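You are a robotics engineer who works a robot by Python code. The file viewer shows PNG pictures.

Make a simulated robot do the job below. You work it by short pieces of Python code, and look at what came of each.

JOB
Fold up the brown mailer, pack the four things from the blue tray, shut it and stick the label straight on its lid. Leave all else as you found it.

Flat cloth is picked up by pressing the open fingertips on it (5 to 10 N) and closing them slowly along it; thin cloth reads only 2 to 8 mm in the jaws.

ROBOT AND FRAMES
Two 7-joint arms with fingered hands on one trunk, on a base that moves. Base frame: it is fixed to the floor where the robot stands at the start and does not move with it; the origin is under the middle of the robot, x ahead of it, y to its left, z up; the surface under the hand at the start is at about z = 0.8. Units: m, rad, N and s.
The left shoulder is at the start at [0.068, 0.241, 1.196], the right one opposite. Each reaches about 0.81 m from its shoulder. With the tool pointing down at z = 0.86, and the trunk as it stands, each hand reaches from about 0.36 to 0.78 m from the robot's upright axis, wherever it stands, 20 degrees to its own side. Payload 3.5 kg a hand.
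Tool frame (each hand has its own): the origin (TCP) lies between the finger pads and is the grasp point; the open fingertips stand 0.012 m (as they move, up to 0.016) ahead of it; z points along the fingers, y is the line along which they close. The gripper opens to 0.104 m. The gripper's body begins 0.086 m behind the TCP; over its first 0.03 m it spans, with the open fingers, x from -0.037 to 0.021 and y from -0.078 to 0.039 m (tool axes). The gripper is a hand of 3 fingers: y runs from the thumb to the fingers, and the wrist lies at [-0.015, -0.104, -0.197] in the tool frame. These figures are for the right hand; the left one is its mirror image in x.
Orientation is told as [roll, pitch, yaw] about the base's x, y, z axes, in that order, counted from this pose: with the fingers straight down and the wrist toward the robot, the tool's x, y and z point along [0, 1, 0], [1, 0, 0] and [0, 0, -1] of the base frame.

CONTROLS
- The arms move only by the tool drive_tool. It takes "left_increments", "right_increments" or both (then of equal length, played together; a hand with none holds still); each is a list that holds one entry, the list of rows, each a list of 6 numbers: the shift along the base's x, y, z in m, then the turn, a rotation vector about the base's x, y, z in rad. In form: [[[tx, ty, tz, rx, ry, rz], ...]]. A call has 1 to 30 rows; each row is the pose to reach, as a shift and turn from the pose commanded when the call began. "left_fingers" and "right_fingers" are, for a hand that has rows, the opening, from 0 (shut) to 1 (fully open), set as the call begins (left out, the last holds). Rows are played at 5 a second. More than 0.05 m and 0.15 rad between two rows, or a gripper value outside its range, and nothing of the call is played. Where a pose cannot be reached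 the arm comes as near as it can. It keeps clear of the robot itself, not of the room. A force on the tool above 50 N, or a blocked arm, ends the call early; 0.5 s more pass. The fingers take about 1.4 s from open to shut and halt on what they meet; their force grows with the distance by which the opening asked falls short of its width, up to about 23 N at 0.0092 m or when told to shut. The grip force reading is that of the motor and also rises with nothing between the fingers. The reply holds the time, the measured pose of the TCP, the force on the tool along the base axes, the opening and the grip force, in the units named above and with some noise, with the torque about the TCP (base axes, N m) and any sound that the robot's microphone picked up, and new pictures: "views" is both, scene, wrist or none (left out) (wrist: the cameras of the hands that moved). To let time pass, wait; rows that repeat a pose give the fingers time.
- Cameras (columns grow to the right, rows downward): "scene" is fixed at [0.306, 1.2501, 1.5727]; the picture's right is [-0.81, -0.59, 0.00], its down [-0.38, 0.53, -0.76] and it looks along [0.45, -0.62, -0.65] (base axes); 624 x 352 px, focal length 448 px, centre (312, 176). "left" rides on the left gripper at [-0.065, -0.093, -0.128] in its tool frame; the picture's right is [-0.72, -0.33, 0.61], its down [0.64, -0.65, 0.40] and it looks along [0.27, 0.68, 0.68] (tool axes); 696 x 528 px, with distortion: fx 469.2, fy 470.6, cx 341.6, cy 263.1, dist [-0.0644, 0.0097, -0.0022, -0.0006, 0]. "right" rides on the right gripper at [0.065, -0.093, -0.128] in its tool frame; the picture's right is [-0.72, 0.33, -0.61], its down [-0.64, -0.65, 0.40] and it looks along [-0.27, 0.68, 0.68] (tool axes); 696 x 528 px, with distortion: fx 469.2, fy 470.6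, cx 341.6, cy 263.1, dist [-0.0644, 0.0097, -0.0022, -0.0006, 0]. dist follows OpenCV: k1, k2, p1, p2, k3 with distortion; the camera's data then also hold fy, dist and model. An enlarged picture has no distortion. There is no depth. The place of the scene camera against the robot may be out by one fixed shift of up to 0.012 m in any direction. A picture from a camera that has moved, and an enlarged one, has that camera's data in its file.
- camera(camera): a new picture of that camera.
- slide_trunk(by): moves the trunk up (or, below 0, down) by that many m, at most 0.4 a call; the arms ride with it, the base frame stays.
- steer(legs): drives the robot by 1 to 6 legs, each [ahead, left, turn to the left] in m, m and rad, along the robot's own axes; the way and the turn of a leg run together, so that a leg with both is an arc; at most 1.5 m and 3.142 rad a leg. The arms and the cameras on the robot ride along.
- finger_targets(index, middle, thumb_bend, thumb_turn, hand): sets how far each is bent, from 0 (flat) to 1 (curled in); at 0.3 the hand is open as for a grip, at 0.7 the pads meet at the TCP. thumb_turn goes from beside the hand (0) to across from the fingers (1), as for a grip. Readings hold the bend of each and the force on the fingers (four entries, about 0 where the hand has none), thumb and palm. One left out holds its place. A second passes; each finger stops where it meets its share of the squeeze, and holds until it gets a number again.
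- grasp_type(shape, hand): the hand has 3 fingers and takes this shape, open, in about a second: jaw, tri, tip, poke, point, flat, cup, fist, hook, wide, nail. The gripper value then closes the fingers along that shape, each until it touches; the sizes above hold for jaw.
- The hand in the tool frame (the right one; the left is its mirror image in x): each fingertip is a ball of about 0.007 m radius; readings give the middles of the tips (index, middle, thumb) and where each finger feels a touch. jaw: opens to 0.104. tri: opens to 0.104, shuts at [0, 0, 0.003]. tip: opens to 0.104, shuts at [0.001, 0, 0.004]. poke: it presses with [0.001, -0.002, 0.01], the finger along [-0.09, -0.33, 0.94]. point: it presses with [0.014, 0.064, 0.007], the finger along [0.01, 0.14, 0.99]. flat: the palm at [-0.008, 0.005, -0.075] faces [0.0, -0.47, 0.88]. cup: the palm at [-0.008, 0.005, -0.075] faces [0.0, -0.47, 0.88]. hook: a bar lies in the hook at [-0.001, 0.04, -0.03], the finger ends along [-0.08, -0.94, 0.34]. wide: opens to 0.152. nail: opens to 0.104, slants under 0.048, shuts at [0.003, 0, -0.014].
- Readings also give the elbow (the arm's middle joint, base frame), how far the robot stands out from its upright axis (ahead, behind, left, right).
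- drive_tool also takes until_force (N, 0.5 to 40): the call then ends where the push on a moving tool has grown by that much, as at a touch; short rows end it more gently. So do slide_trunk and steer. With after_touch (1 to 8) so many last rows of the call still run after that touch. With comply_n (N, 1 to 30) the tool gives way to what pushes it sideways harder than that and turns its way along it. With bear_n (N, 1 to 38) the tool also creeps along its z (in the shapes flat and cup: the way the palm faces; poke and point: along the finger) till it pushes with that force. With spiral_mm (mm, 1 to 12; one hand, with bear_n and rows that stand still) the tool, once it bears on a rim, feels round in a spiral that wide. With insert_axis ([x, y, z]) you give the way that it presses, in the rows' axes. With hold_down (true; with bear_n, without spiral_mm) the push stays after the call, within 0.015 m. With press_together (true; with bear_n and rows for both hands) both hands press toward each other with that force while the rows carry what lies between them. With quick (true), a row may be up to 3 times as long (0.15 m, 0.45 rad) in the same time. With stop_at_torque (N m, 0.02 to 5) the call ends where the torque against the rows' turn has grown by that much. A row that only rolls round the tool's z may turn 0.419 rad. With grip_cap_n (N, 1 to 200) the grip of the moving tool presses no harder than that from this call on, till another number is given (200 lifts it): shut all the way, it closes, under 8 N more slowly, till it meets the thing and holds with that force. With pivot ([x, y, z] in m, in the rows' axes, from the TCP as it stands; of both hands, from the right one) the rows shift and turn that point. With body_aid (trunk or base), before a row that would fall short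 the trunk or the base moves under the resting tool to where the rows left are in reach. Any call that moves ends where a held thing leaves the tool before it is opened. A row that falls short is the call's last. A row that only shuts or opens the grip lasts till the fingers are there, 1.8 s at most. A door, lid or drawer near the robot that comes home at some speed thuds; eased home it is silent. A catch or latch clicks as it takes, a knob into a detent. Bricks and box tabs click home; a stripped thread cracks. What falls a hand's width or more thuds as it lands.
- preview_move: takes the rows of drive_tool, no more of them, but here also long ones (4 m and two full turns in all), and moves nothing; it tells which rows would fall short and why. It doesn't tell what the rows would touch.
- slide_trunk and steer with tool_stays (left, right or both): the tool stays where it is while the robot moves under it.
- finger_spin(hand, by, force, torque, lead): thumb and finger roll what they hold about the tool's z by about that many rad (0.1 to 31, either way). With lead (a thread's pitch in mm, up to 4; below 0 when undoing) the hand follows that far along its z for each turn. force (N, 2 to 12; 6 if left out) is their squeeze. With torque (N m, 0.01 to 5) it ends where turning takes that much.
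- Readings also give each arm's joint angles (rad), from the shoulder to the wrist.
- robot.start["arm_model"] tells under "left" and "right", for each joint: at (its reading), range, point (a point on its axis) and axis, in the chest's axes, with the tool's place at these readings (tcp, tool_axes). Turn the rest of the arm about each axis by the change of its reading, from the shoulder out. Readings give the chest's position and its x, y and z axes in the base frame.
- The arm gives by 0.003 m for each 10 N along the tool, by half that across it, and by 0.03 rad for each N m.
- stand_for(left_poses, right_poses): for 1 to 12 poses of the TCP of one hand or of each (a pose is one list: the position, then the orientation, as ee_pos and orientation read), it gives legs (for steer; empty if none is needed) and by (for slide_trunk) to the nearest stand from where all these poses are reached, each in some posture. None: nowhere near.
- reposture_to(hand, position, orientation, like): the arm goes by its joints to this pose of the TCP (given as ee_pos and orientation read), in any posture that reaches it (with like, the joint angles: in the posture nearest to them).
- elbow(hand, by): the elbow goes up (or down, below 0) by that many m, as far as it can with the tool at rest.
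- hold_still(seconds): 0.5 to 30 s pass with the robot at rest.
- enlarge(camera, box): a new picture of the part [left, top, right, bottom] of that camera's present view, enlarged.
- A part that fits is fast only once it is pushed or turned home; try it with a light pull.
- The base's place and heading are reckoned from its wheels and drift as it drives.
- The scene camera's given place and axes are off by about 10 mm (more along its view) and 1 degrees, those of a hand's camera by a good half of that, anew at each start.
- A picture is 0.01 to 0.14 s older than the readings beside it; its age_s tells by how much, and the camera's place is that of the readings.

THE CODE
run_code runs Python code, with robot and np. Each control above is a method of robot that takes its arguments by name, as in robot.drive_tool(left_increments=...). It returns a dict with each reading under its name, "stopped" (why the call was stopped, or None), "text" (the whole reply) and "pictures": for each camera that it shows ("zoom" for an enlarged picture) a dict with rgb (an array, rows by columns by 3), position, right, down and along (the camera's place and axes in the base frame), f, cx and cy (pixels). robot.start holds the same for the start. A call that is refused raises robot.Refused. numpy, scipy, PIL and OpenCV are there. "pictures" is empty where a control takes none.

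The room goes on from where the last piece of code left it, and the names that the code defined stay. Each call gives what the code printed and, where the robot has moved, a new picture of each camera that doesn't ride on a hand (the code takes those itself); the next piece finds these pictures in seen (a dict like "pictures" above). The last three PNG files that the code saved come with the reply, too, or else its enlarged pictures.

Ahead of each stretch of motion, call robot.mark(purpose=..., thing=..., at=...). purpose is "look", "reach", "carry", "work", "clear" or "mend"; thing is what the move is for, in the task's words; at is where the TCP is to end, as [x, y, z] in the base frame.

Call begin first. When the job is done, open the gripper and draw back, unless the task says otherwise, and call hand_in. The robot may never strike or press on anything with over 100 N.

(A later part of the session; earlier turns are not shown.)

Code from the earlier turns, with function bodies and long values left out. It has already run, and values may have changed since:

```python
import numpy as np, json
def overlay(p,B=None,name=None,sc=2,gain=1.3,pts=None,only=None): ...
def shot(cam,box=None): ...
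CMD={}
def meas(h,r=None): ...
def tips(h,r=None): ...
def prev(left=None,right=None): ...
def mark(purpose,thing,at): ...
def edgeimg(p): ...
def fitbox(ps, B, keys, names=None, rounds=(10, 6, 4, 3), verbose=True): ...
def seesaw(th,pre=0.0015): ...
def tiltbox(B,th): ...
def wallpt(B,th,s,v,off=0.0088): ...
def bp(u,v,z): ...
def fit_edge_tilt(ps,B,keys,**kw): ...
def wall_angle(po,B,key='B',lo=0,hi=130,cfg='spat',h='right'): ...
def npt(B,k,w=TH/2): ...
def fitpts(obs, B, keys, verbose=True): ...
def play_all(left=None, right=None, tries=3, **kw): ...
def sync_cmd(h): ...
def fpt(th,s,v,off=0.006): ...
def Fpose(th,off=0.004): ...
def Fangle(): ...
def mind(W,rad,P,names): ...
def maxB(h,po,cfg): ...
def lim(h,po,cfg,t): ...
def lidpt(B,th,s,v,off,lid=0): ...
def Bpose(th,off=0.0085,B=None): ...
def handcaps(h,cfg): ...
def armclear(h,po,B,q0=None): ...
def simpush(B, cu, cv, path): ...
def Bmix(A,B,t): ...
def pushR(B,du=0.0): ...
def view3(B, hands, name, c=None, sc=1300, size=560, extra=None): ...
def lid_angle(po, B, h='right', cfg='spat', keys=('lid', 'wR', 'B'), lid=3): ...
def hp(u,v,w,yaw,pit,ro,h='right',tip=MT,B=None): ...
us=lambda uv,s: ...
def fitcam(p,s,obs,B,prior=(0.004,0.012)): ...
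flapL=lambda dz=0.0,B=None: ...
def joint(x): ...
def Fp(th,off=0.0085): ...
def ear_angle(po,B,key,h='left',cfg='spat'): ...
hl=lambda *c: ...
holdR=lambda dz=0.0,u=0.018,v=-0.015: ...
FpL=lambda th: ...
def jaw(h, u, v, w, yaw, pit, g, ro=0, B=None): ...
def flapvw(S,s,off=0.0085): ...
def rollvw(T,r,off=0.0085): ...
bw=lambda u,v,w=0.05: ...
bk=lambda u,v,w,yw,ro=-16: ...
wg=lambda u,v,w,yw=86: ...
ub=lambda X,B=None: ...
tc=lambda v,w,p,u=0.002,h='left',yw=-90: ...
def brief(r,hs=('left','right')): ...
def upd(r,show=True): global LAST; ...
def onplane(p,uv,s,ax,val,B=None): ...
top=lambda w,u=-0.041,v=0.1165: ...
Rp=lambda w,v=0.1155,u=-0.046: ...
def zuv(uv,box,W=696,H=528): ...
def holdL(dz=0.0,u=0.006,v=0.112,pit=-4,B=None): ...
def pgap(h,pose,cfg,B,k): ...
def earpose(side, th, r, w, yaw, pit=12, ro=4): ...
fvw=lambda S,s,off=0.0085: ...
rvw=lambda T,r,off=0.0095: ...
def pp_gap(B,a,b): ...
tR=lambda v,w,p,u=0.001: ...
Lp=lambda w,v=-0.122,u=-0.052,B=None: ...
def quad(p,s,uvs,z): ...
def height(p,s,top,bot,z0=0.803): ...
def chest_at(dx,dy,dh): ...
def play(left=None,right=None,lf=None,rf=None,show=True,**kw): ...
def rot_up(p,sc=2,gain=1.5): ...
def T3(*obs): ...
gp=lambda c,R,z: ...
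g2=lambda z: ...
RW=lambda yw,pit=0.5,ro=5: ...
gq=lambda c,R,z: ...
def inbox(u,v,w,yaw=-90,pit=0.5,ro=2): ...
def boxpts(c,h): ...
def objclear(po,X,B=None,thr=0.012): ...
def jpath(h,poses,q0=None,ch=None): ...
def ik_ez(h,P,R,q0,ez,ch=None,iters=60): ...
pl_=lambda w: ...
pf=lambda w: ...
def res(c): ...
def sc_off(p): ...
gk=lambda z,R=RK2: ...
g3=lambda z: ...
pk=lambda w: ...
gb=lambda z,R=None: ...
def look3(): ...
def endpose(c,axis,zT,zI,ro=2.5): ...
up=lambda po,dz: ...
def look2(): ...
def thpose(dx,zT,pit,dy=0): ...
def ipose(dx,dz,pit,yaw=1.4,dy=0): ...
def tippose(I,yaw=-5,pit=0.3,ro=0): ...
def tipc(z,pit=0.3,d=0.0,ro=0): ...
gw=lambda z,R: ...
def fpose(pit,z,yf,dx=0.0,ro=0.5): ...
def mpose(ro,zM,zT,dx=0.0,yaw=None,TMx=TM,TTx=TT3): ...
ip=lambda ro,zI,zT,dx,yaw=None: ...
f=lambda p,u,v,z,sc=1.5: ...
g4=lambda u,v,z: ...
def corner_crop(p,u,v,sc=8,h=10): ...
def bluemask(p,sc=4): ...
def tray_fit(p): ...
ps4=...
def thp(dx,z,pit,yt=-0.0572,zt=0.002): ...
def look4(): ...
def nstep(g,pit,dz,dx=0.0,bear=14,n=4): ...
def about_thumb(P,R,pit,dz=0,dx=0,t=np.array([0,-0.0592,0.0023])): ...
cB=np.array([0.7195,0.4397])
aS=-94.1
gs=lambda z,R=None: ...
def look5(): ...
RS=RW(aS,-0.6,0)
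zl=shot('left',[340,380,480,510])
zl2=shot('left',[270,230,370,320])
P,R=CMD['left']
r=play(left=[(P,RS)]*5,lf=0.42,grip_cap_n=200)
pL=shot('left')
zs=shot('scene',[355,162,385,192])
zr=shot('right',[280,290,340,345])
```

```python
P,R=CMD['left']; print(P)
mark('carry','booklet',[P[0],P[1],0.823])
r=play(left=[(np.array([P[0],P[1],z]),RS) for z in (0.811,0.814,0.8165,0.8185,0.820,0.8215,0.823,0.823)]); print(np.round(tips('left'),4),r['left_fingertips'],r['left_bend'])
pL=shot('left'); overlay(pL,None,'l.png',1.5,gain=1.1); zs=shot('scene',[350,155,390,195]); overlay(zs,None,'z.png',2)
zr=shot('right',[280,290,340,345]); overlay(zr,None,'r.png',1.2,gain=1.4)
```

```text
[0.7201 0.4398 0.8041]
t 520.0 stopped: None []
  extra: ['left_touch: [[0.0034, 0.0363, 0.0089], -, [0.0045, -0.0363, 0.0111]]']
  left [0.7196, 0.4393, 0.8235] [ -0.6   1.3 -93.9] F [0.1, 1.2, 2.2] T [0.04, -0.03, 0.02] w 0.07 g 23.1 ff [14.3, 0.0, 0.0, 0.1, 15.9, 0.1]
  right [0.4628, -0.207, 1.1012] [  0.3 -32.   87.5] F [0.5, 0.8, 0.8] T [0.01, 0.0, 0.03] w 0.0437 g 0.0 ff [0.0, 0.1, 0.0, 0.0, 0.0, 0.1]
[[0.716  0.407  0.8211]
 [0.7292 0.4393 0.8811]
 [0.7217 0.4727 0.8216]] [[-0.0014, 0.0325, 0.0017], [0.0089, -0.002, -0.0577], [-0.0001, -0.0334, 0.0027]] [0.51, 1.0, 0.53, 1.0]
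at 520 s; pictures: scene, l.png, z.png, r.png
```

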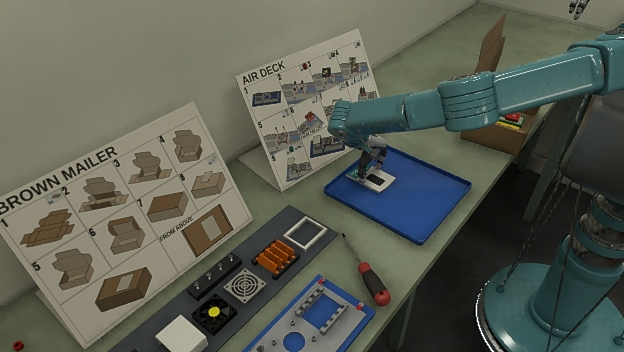

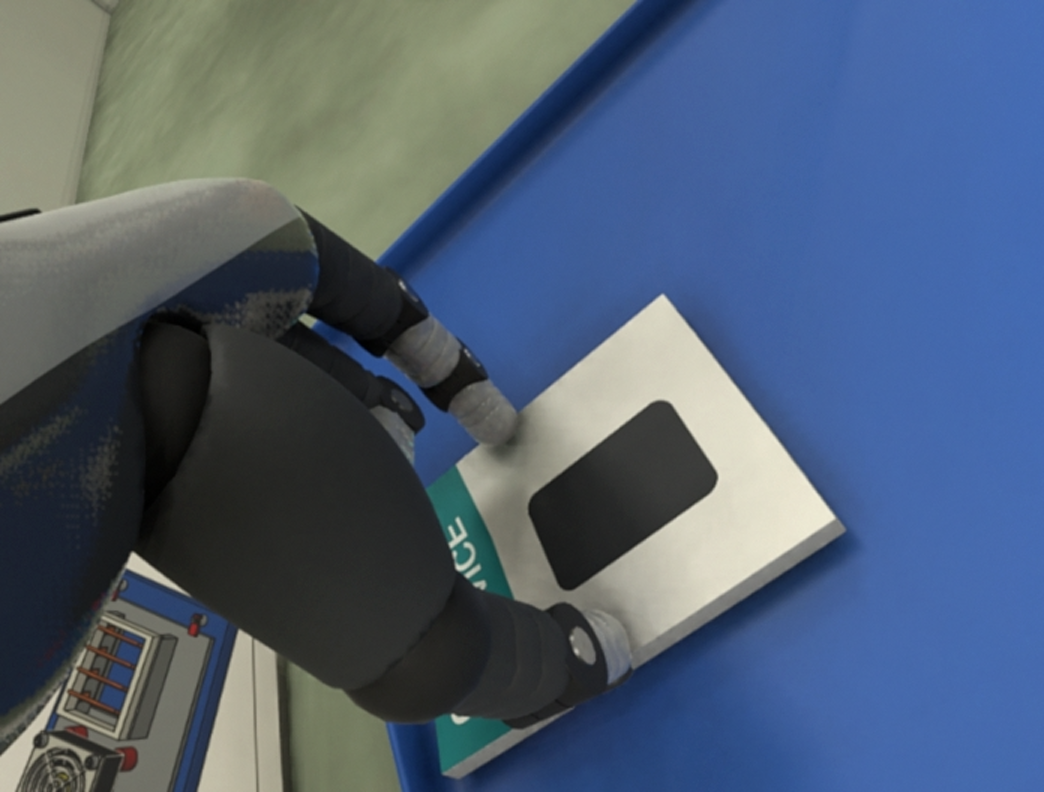

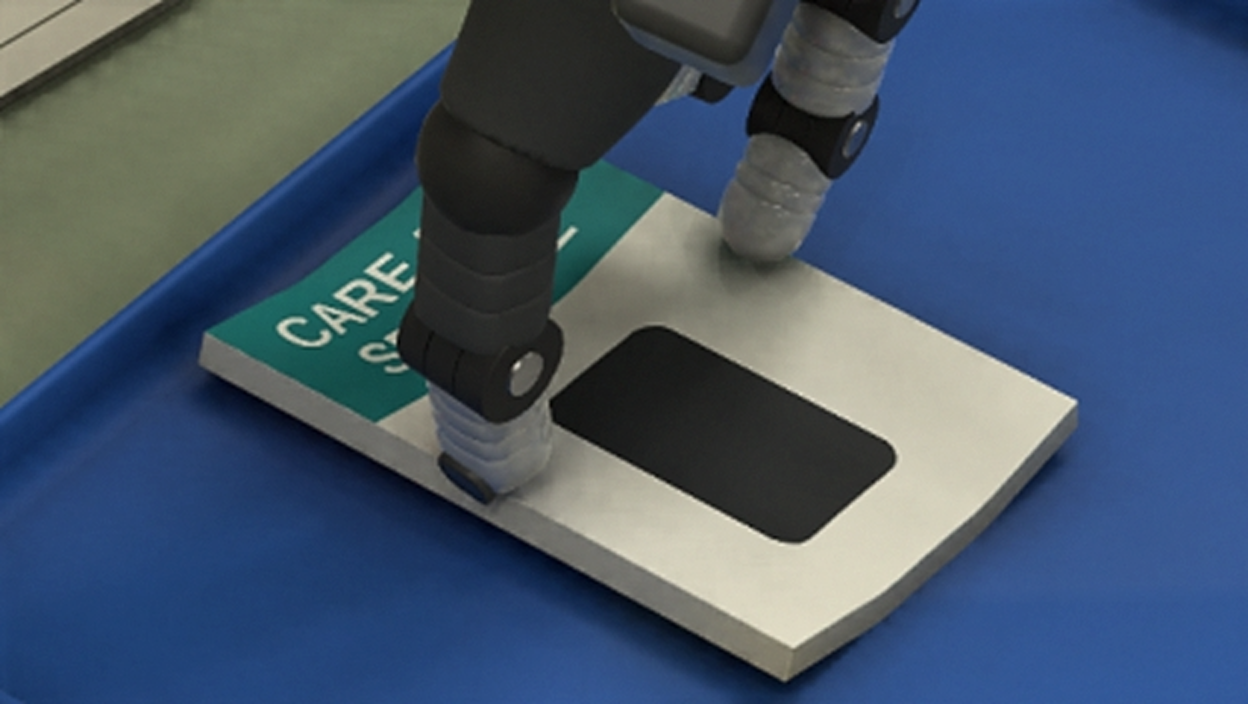

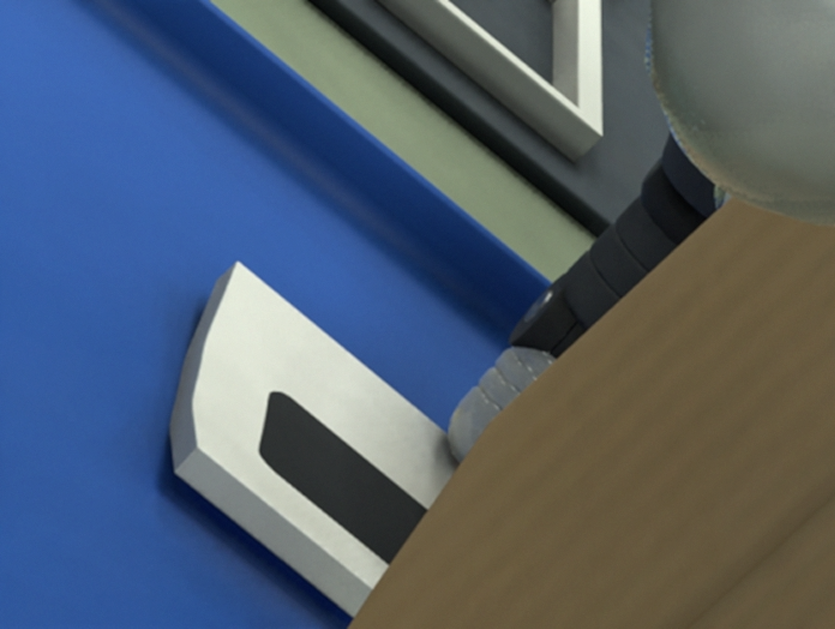

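```python
P,R=CMD['left']
r=play(left=[(P+[0,0,-0.001],RS)]*3,grip_cap_n=6.5); print(np.round(tips('left'),4),r['left_fingertips'],r['left_bend'])
zs=shot('scene',[350,155,390,195]); overlay(zs,None,'y.png',1.5)
if min(r['left_finger forces'][0],r['left_finger forces'][4])>2:
    r=play(left=[(P+[0,0,dz],RS) for dz in (0.001,0.004,0.008,0.012,0.012,0.012)]); print(np.round(tips('left'),4),r['left_fingertips'],r['left_bend'])
zs=shot('scene',[350,155,390,195]); overlay(zs,None,'z.png',1.5)
zr=shot('right',[280,290,340,345]); overlay(zr,None,'r.png',1.2,gain=1.4)
```

```text
t 521.1 stopped: None [('left_mean force', [0.09, -0.02, -0.36]), ('right_mean force', [0.25, -0.02, 0.33])]
  extra: ['left_touch: [[0.0042, 0.0348, 0.0089], -, [0.0025, -0.037, 0.0112]]']
  left [0.7199, 0.4378, 0.8213] [ -0.6   1.3 -93.9] F [1.0, 0.5, 0.4] T [-0.02, 0.03, -0.02] w 0.0702 g 6.9 ff [2.2, 0.0, 0.0, 0.1, 2.4, 0.1]
  right [0.4629, -0.207, 1.1011] [  0.4 -32.   87.5] F [0.6, -0.6, 0.7] T [-0.02, 0.01, -0.03] w 0.0437 g 0.1 ff [0.0, 0.0, 0.1, 0.0, 0.0, 0.1]
[[0.7178 0.4039 0.8182]
 [0.7295 0.4378 0.8789]
 [0.7211 0.473  0.8186]] [[0.0002, 0.034, 0.0023], [0.0089, -0.002, -0.0577], [-0.0011, -0.0351, 0.0035]] [0.5, 1.0, 0.49, 1.0]
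t 522.5 stopped: stopped in row 5 (left hand): the held thing left the tool; the commanded pose is now the measured one []
  extra: ['stopped in row 5 (left hand): the held thing left the tool; the commanded pose is now the measured one']
  left [0.7205, 0.4385, 0.83] [ -0.6   1.3 -93.9] F [-0.2, 0.4, -0.7] T [0.0, -0.01, -0.01] w 0.0513 g 0.1 ff [0.0, 0.0, 0.0, 0.1, 0.1, 0.1]
  right [0.463, -0.207, 1.1009] [  0.4 -32.   87.5] F [-0.4, -0.4, -0.5] T [-0.02, -0.01, -0.01] w 0.0437 g 0.0 ff [0.0, 0.0, 0.0, 0.0, 0.1, 0.0]
[[0.7175 0.4089 0.8414]
 [0.7305 0.4407 0.8778]
 [0.7219 0.471  0.8418]] [[-0.0011, 0.0295, -0.0121], [0.0093, -0.004, -0.0478], [-0.0009, -0.0328, -0.011]] [0.6, 0.93, 0.38, 1.0]
at 523 s; pictures: scene, y.png, z.png, r.png
```

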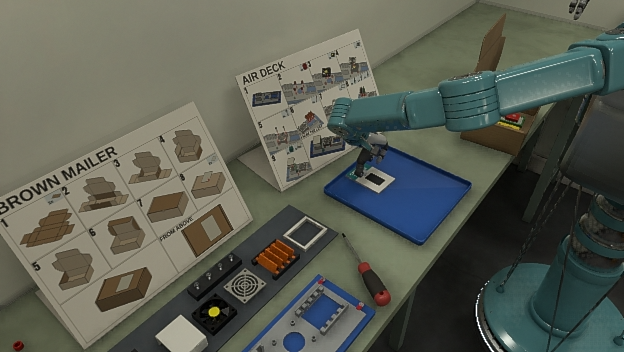

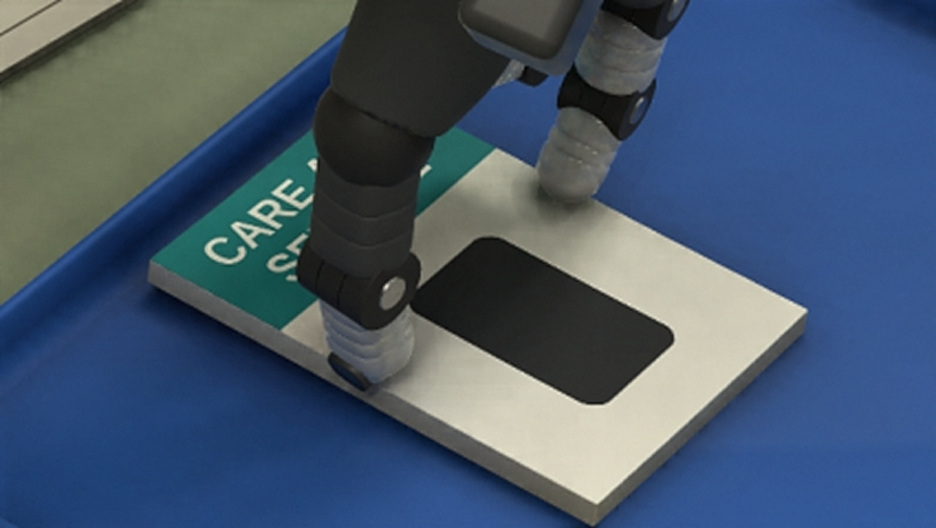

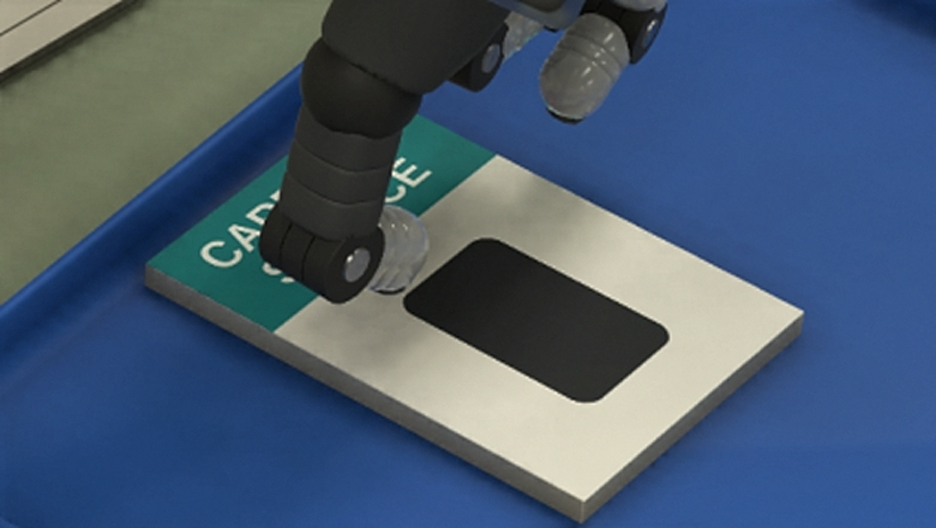

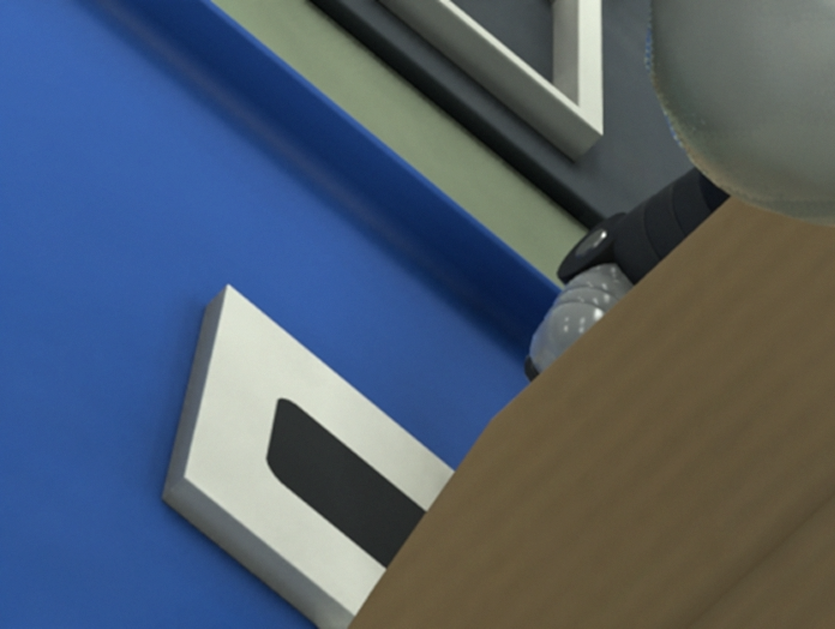

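```python
zo=sc_off(zs); NLs,NRs,FLs=f(zo,582,500,0.8098),f(zo,803,312,0.8098),f(zo,145,265,0.8098); print('scene',NLs,NRs,FLs,(NRs+FLs)/2,np.degrees(np.arctan2(*(FLs-NLs)[[1,0]])))
cB=((NRs+FLs)/2)[:2]+[0.0012,0.0]; aS=-93.8
RS=RW(aS,-0.6,22)
def gt(z,R=None,t=np.array([0,0,0.003])):
    R=RS if R is None else R; return (np.array([cB[0],cB[1],z])-R@t,R)
sync_cmd('left')
rows=[gt(0.829,RW(aS,-0.6,6)),gt(0.828,RW(aS,-0.6,13)),gt(0.826,RW(aS,-0.6,19)),gt(0.823),gt(0.8205)]
prev(left=rows+[gt(0.81)])
mark('reach','booklet',gt(0.815)[0])
r=play(left=rows,lf=0.60,grip_cap_n=200); print(np.round(tips('left'),4),r['left_fingertips'],r['left_bend'],r['left_joint angles'])
pL=shot('left'); overlay(pL,None,'l.png',1.5,gain=1.1); zs=shot('scene',[350,155,390,195]); overlay(zs,None,'z.png',1.5)
```

```text
scene [0.6704 0.4801 0.8098] [0.6632 0.4065 0.8098] [0.7753 0.4717 0.8098] [0.7192 0.4391 0.8098] -4.578263000468705
every row is in reach
left fingertips at the last pose, as now bent (base frame): [[0.712, 0.41, 0.823], [0.71, 0.444, 0.859], [0.716, 0.472, 0.824]]
t 524.7 stopped: None []
  left [0.7189, 0.4411, 0.8209] [ 21.9   0.5 -93.9] F [-1.7, 0.0, 0.0] T [0.02, -0.02, -0.03] w 0.062 g 0.0 ff [0.0, 0.1, 0.1, 0.1, 0.0, 0.0]
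  right [0.463, -0.207, 1.101] [  0.4 -32.   87.5] F [0.5, 0.1, 0.4] T [-0.02, 0.01, -0.01] w 0.0437 g 0.1 ff [0.0, 0.0, 0.1, 0.0, 0.0, 0.1]
[[0.7151 0.4028 0.8237]
 [0.7091 0.4455 0.8687]
 [0.7201 0.4807 0.8249]] [[0.0001, 0.0384, -0.0033], [0.0085, -0.0042, -0.0481], [0.0, -0.0396, -0.0039]] [0.48, 0.93, 0.38, 1.0] [1.187, 1.548, -1.702, 1.473, 2.613, -0.686, -2.224]
at 525 s; pictures: scene, l.png, z.png
```

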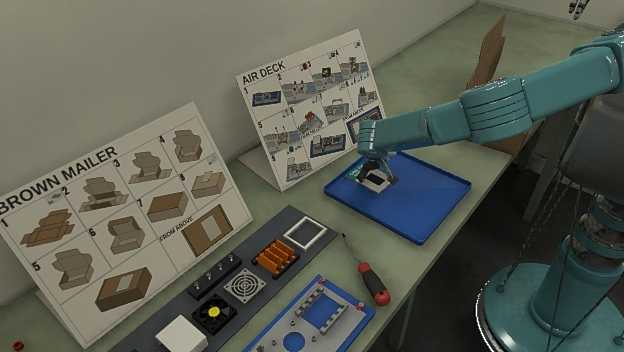

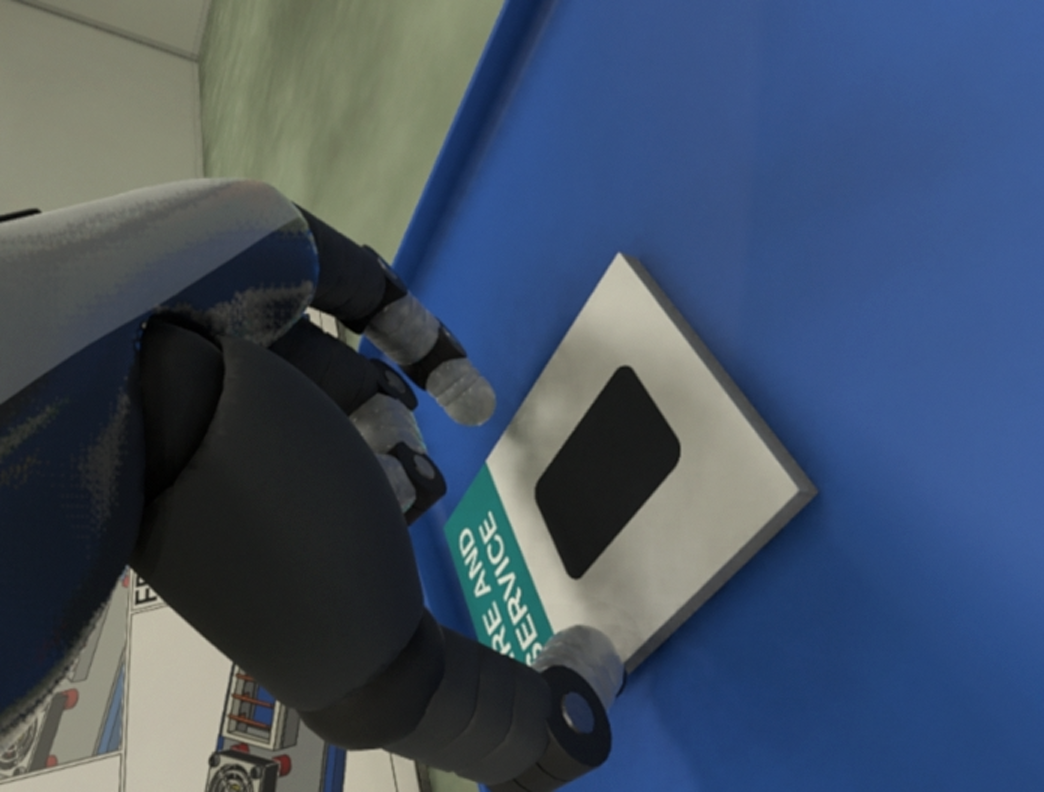

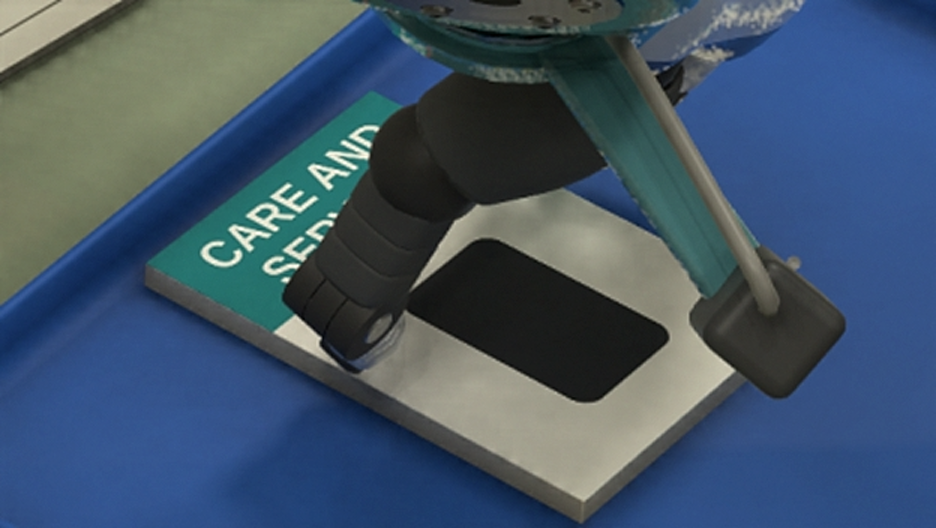

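```python
NR,NL,FR,E2=f(pL,619,253,0.8098),f(pL,800,489,0.8098),f(pL,446,528,0.8098),f(pL,625,660,0.8098); print(NR,NL,FR,E2,(NL+FR)/2)
T=tips('left'); e=(FR-NR)/np.linalg.norm(FR-NR); n=np.array([-e[1],e[0],0]); print(np.degrees(np.arctan2(e[1],e[0])))
for t in (T[0],T[2]): print('along',(t-NR)@e,'across',(t-NR)@n)
print('width',(NL-NR)@n,(E2-NR)@n)
zl=shot('left',[330,390,450,510]); overlay(zl,None,'l.png',1.3,gain=1.4)
zr=shot('right',[280,290,340,345]); overlay(zr,None,'r.png',1.2,gain=1.4)
```

```text
[0.6665 0.4051 0.8098] [0.6735 0.4787 0.8098] [0.7697 0.396  0.8098] [0.7288 0.4731 0.8098] [0.7216 0.4374 0.8098]
-5.039210449309932
along 0.048653827778491705 across 0.002022180321173355
along 0.046796889689825795 across 0.07999288397472852
width 0.07393038501398017 0.07320944209071982
at 525 s; pictures: l.png, r.png
```

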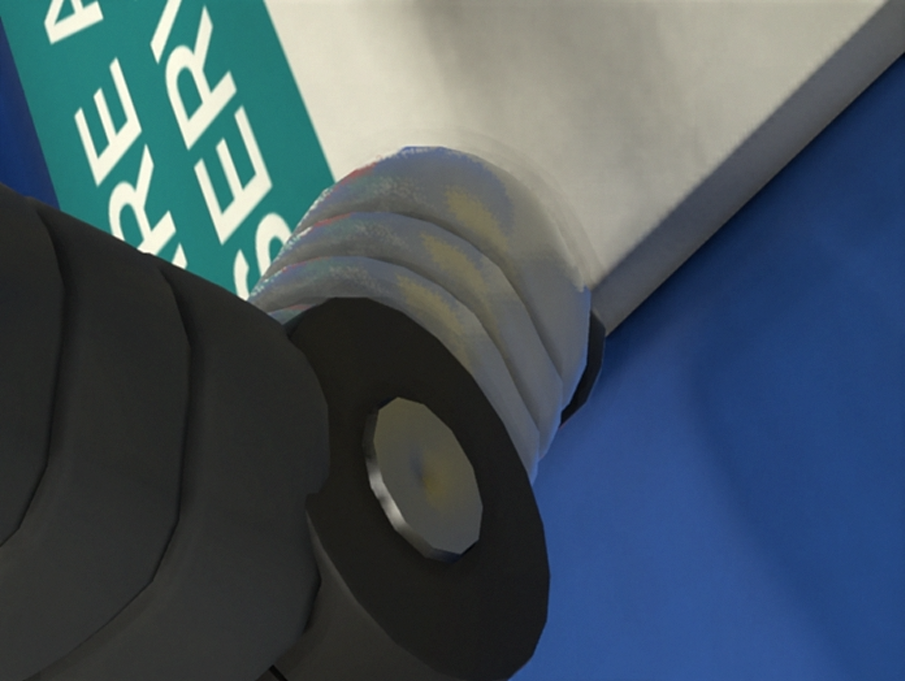

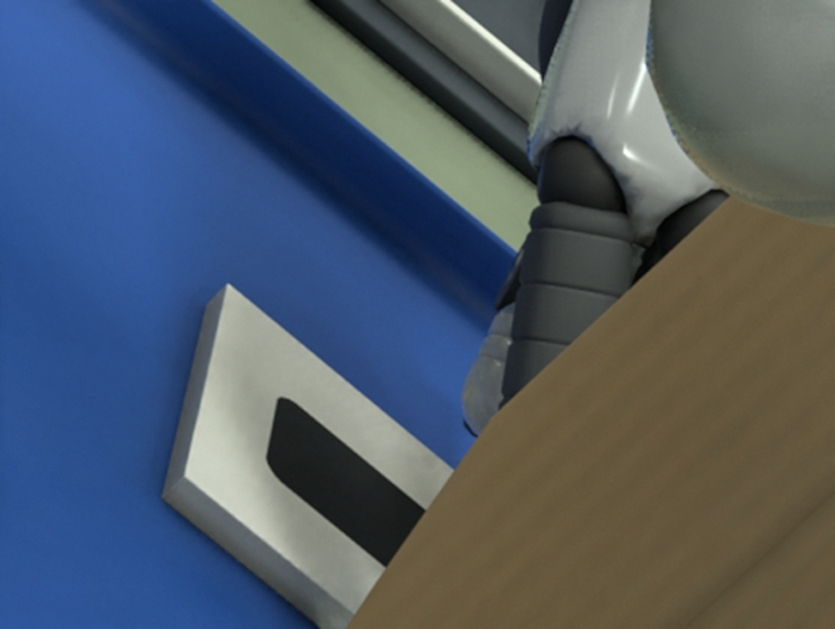

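```python
cB=np.array([0.7237,0.4368]); aS=-94.6; RS=RW(aS,-0.8,22)
tN=np.array([0,-0.0006,-0.0036])
print(gt(0.824,t=tN)[0],CMD['left'][0],(T[0]+T[2])/2)
r=play(left=[gt(0.8225,t=tN),gt(0.8195,t=tN),gt(0.817,t=tN)],show=False); print(np.round(tips('left'),4),r['left_finger forces'])
r=play(left=[gt(0.8135,t=tN)]*5,bear_n=20,insert_axis=[0,0,-1]); print(np.round(tips('left'),4),r['left_fingertips'],r['left_bend']); sync_cmd('left')
pL=shot('left'); overlay(pL,None,'l.png',1.5,gain=1.1); zs=shot('scene',[355,162,385,192]); overlay(zs,None,'z.png',1.5)
```

```text
[0.725  0.4361 0.8207] [0.7193 0.4391 0.8233] [0.7176 0.4418 0.8243]
[[0.7214 0.3977 0.8162]
 [0.7159 0.4405 0.8613]
 [0.7275 0.4754 0.8175]] [0.0, 0.0, 0.0, 0.0, 1.3, 0.0]
t 527.3 stopped: None [('left_mean force', [-3.14, 0.91, 19.45]), ('right_mean force', [-0.3, 0.04, 0.12])]
  extra: ['left_touch: [[-0.0017, 0.0346, 0.0014], -, [-0.002, -0.0389, 0.0034]]']
  left [0.7262, 0.4358, 0.8131] [ 22.6   1.5 -94.5] F [-4.0, -0.7, 22.9] T [0.74, -0.05, 0.11] w 0.0623 g 0.0 ff [2.6, 0.0, 0.0, 0.0, 20.6, 0.1]
  right [0.4605, -0.2068, 1.1008] [  0.2 -32.   87.5] F [0.2, -0.7, 0.3] T [0.0, 0.05, 0.0] w 0.0437 g 0.1 ff [0.0, 0.0, 0.0, 0.0, 0.1, 0.0]
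[[0.7224 0.3983 0.8152]
 [0.7158 0.4396 0.8609]
 [0.7283 0.4747 0.8185]] [[0.0004, 0.0376, -0.0032], [0.0085, -0.0042, -0.0481], [0.0008, -0.0391, -0.0044]] [0.49, 0.93, 0.38, 1.0]
at 527 s; pictures: scene, l.png, z.png
```

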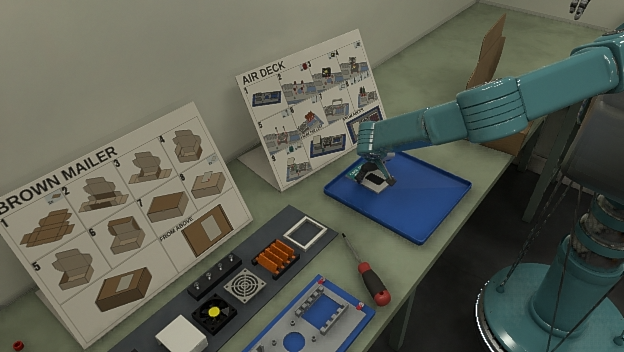

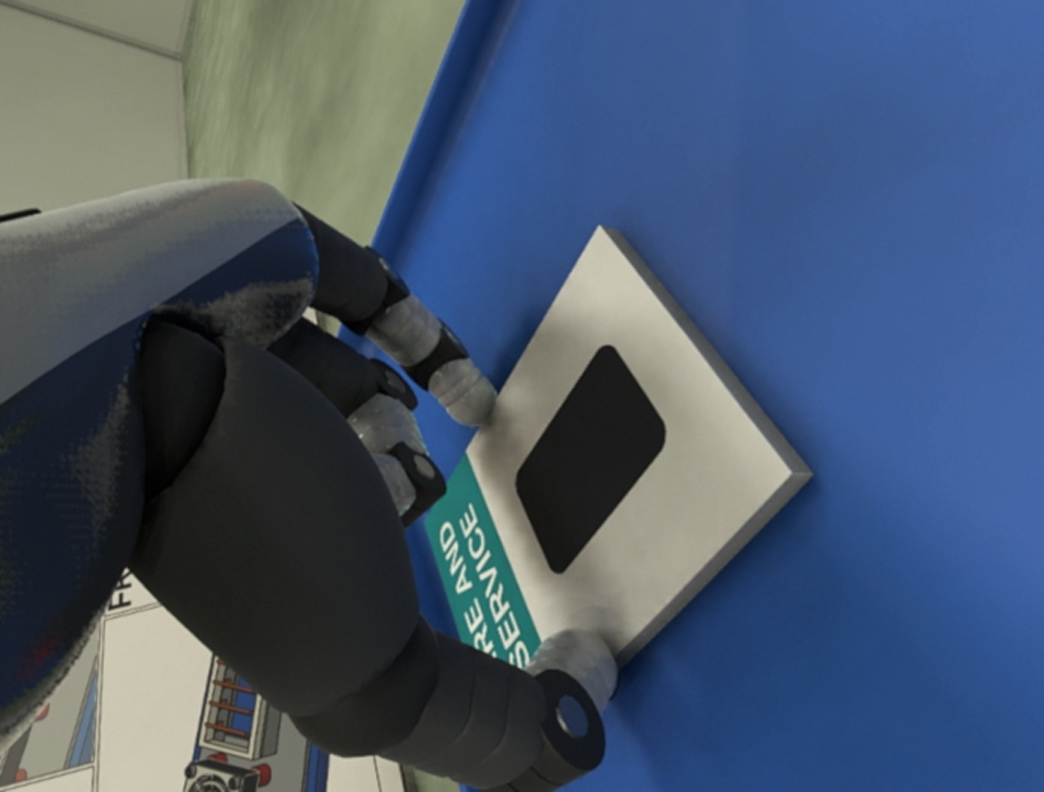

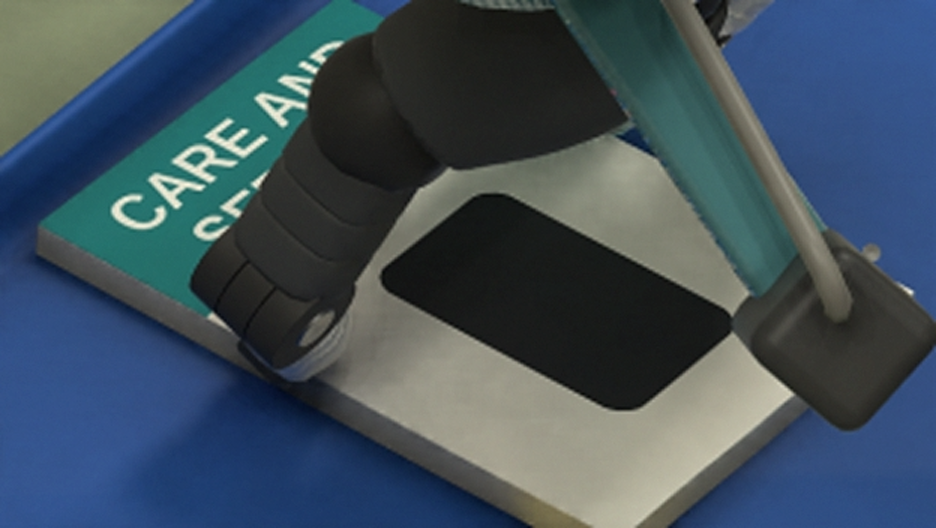

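```python
P,R=CMD['left']; Pm=meas('left')[0]; print(P,Pm)
cB=np.array([0.7237,0.4392])
r=play(left=[(P*[1,1,0]+[0,0,0.8145],RS),gt(0.8195,t=tN),gt(0.8175,t=tN),gt(0.8155,t=tN)],show=False); print(np.round(tips('left'),4),r['left_finger forces'])
r=play(left=[gt(0.812,t=tN)]*5,bear_n=20,insert_axis=[0,0,-1]); print(np.round(tips('left'),4),r['left_fingertips'],r['left_bend']); sync_cmd('left')
pL=shot('left'); overlay(pL,None,'l.png',1.5,gain=1.1); zs=shot('scene',[355,162,385,192]); overlay(zs,None,'z.png',1.5)
```

```text
[0.7256 0.4364 0.802 ] [0.7262 0.4358 0.8131]
[[0.7201 0.3998 0.8163]
 [0.7144 0.4407 0.8624]
 [0.7256 0.4759 0.8198]] [1.4, 0.0, 0.0, 0.0, 0.5, 0.0]
t 530.0 stopped: None [('left_mean force', [-2.89, 0.14, 19.55]), ('right_mean force', [0.02, -0.05, -0.18])]
  extra: ['left_touch: [[-0.0022, 0.0385, 0.003], -, [-0.002, -0.0383, 0.0017]]']
  left [0.7236, 0.4391, 0.8107] [ 21.8   1.9 -94.2] F [-1.6, -0.2, 20.7] T [0.33, 0.01, 0.09] w 0.062 g 0.1 ff [6.6, 0.1, 0.0, 0.0, 14.9, 0.1]
  right [0.4613, -0.2073, 1.0994] [  0.3 -32.   87.5] F [0.0, 0.5, -0.4] T [-0.03, 0.02, 0.02] w 0.0437 g 0.1 ff [0.1, 0.0, 0.0, 0.0, 0.0, 0.1]
[[0.7193 0.4005 0.812 ]
 [0.7139 0.4424 0.8586]
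 [0.7255 0.4787 0.8179]] [[-0.0004, 0.0387, -0.003], [0.0085, -0.0042, -0.0481], [0.0012, -0.0399, -0.0058]] [0.48, 0.93, 0.38, 1.0]
at 530 s; pictures: scene, l.png, z.png
```

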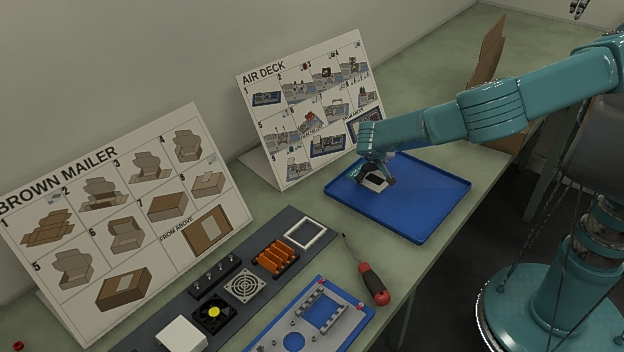

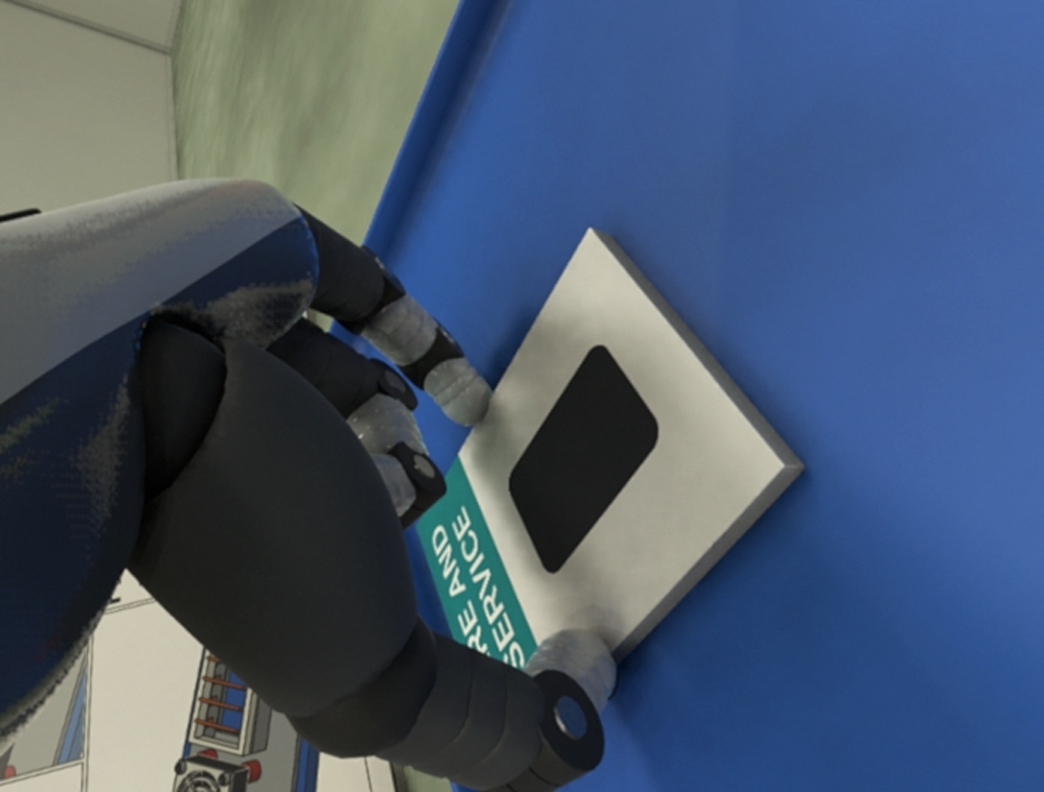

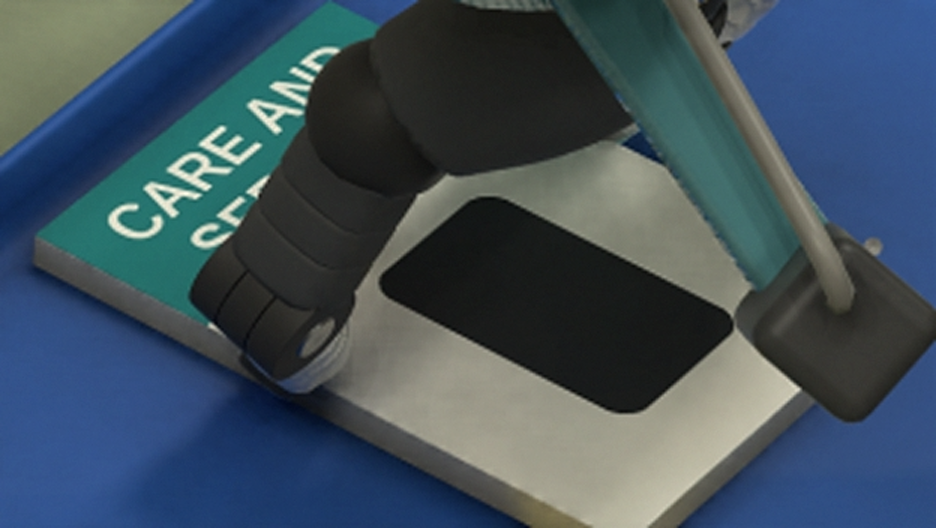

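```python
P,R=CMD['left']; RS=RW(aS,-0.3,22)
r=play(left=[(P+[0,0,0.001],RS)]*4,lf=0.645,bear_n=20,insert_axis=[0,0,-1]); print(np.round(tips('left'),4),r['left_fingertips'],r['left_bend']); sync_cmd('left')
if tips('left')[2][2]<0.8162:
    P,R=CMD['left']
    r=play(left=[(P,RS)]*5,lf=0.45,grip_cap_n=13,bear_n=22,insert_axis=[0,0,-1]); print(np.round(tips('left'),4),r['left_fingertips'],r['left_bend']); sync_cmd('left')
pL=shot('left'); overlay(pL,None,'l.png',1.5,gain=1.1); zs=shot('scene',[355,162,385,192]); overlay(zs,None,'z.png',1.5)
```

```text
t 531.3 stopped: None [('left_mean force', [-4.14, -0.16, 22.46]), ('right_mean force', [-0.14, -0.13, -0.07])]
  extra: ['left_touch: [[-0.0026, 0.0426, 0.0079], -, [-0.0014, -0.0381, 0.0052]]']
  left [0.724, 0.4384, 0.8134] [ 22.2   1.3 -94.4] F [-3.3, -0.2, 20.3] T [0.34, -0.01, 0.08] w 0.0668 g 0.0 ff [5.5, 0.0, 0.1, 0.0, 14.3, 0.0]
  right [0.4612, -0.2073, 1.0996] [  0.2 -32.   87.5] F [0.4, -0.4, 0.4] T [-0.01, 0.02, 0.06] w 0.0437 g 0.1 ff [0.0, 0.0, 0.1, 0.0, 0.0, 0.0]
[[0.7201 0.3976 0.8114]
 [0.714  0.4423 0.8612]
 [0.7267 0.4763 0.8147]] [[-0.0011, 0.041, 0.0007], [0.0085, -0.0042, -0.0481], [0.0, -0.038, -0.0005]] [0.45, 0.93, 0.43, 1.0]
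t 532.4 stopped: None [('left_mean force', [-3.07, 2.34, 18.86]), ('right_mean force', [0.16, 0.04, -0.1])]
  extra: ['left_touch: [[-0.0011, 0.0409, 0.0015], -, [0.0003, -0.0351, 0.0016]]']
  left [0.7244, 0.4407, 0.8109] [ 21.8   0.7 -94.4] F [-2.5, 3.4, 22.0] T [0.23, -0.02, 0.15] w 0.0624 g 5.1 ff [10.3, 0.0, 0.0, 0.0, 18.5, 0.1]
  right [0.4615, -0.2069, 1.0995] [  0.3 -32.   87.5] F [0.2, 0.9, -0.9] T [-0.02, 0.01, -0.02] w 0.0437 g 0.0 ff [0.1, 0.0, 0.0, 0.0, 0.0, 0.0]
[[0.7211 0.3978 0.814 ]
 [0.7137 0.4443 0.863 ]
 [0.7254 0.4766 0.817 ]] [[0.0014, 0.043, -0.0034], [0.0092, -0.0034, -0.0524], [0.0005, -0.036, -0.0059]] [0.45, 0.96, 0.39, 1.0]
at 532 s; pictures: scene, l.png, z.png
```

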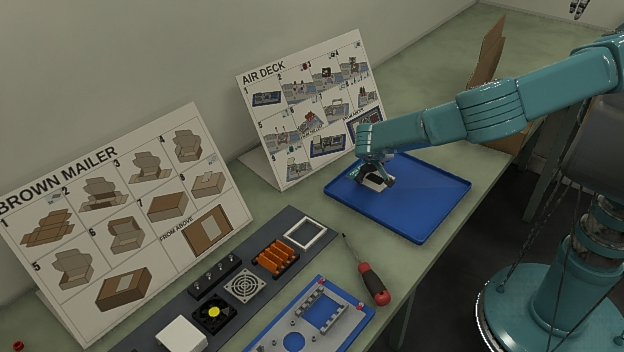

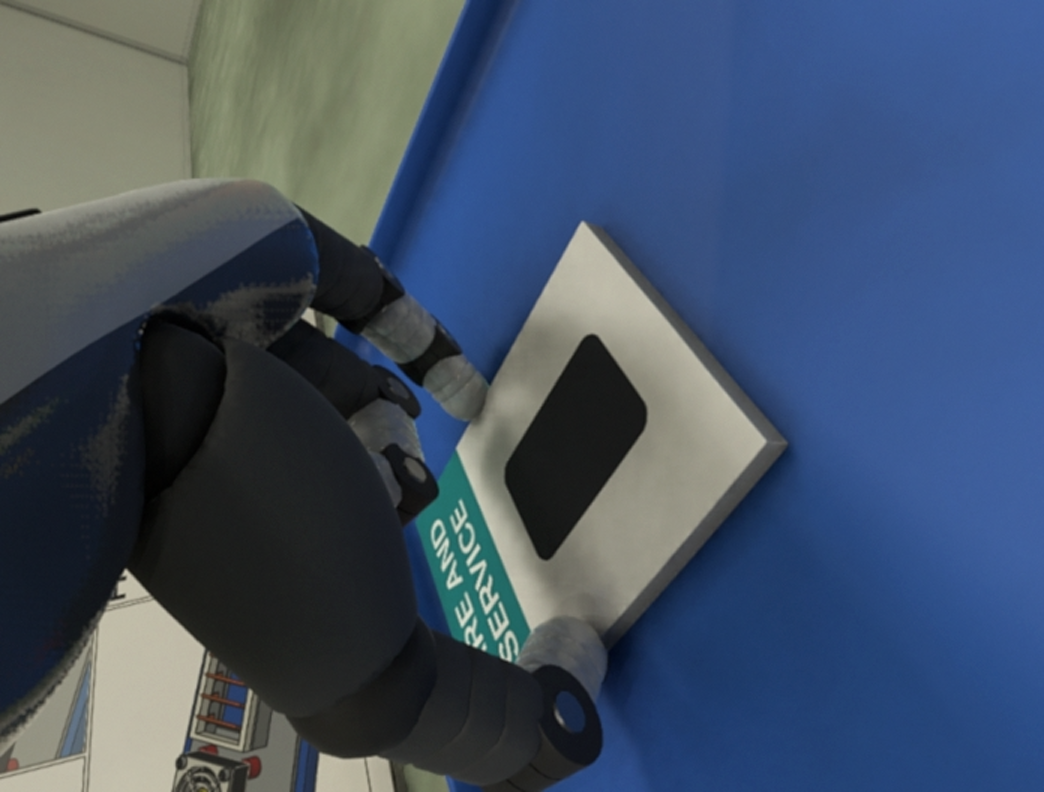

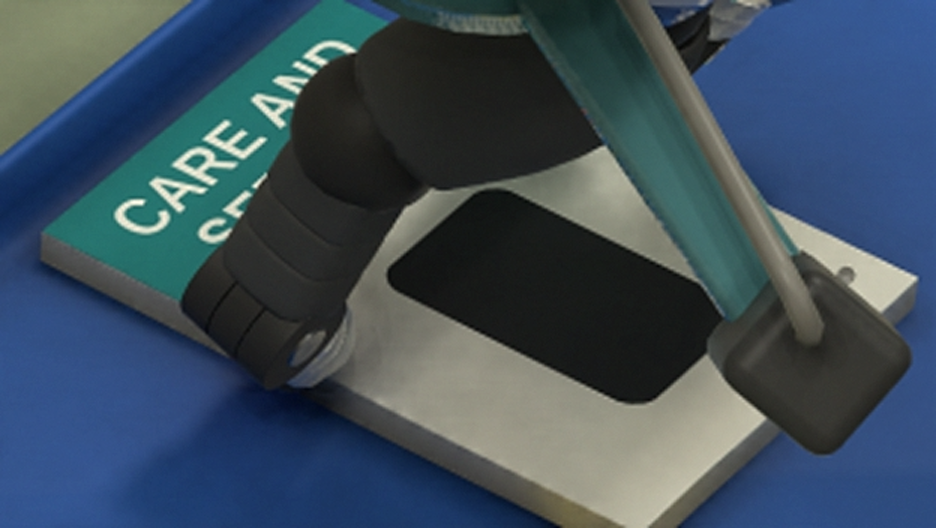

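```python
po=sc_off(ps4)
for nm,uv,z in (('mat near corner',(679,460),0.803),('mat far corner',(580,410),0.803),('frame',(657,459),0.812),('frame',(611,432),0.812),('driver tip',(686,466),0.81),('tray far-left',(651,381),0.8155),('tray near-left',(848,484),0.8155)):
    print(nm,f(po,*uv,z,sc=2))
Pm=meas('left')[0]; aS=-94.4
mark('mend','booklet',[0.712,0.425,0.831])
rows=[(Pm+[0,0,0.001],RW(aS,-0.5,21)),(np.array([0.722,0.439,0.821]),RW(aS,0,17)),(np.array([0.721,0.436,0.828]),RW(aS,0.5,11)),(np.array([0.7205,0.431,0.832]),RW(aS,1,5)),(np.array([0.720,0.428,0.832]),RW(aS,1.5,1.5))]
r=play(left=rows,lf=0.78,grip_cap_n=200,show=False)
r=upd(robot.grasp_type(shape='jaw',hand='left')); print(r['left_fingertips']); print(np.round(tips('left'),4)); sync_cmd('left')
pL=shot('left'); overlay(pL,None,'l.png',1.5,gain=1.1); zs=shot('scene',[340,145,405,200]); overlay(zs,None,'z.png',1.5)
```

```text
mat near corner [0.6827 0.6374 0.803 ]
mat far corner [0.8271 0.6409 0.803 ]
frame [0.6993 0.6583 0.812 ]
frame [0.768  0.6553 0.812 ]
driver tip [0.6676 0.6459 0.81  ]
tray far-left [0.7799 0.557  0.8155]
tray near-left [0.506  0.5656 0.8155]
t 534.8 stopped: None []
  left [0.7212, 0.4277, 0.8325] [  1.3  -1.3 -94.6] F [-0.5, -0.3, -0.3] T [0.02, 0.05, 0.05] w 0.0977 g 0.0 ff [0.1, 0.0, 0.0, 0.0, 0.0, 0.0]
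  right [0.4631, -0.2056, 1.1003] [  0.4 -32.   87.5] F [-0.2, 0.1, 0.7] T [0.02, -0.01, 0.03] w 0.0437 g 0.1 ff [0.0, 0.0, 0.0, 0.1, 0.0, 0.1]
[[-0.0057, 0.0597, 0.0028], [0.0111, 0.056, 0.0041], [-0.0007, -0.0592, 0.0011]]
[[0.7108 0.3686 0.8309]
 [0.7279 0.3709 0.8299]
 [0.7253 0.4867 0.8301]]
at 535 s; pictures: scene, l.png, z.png
```

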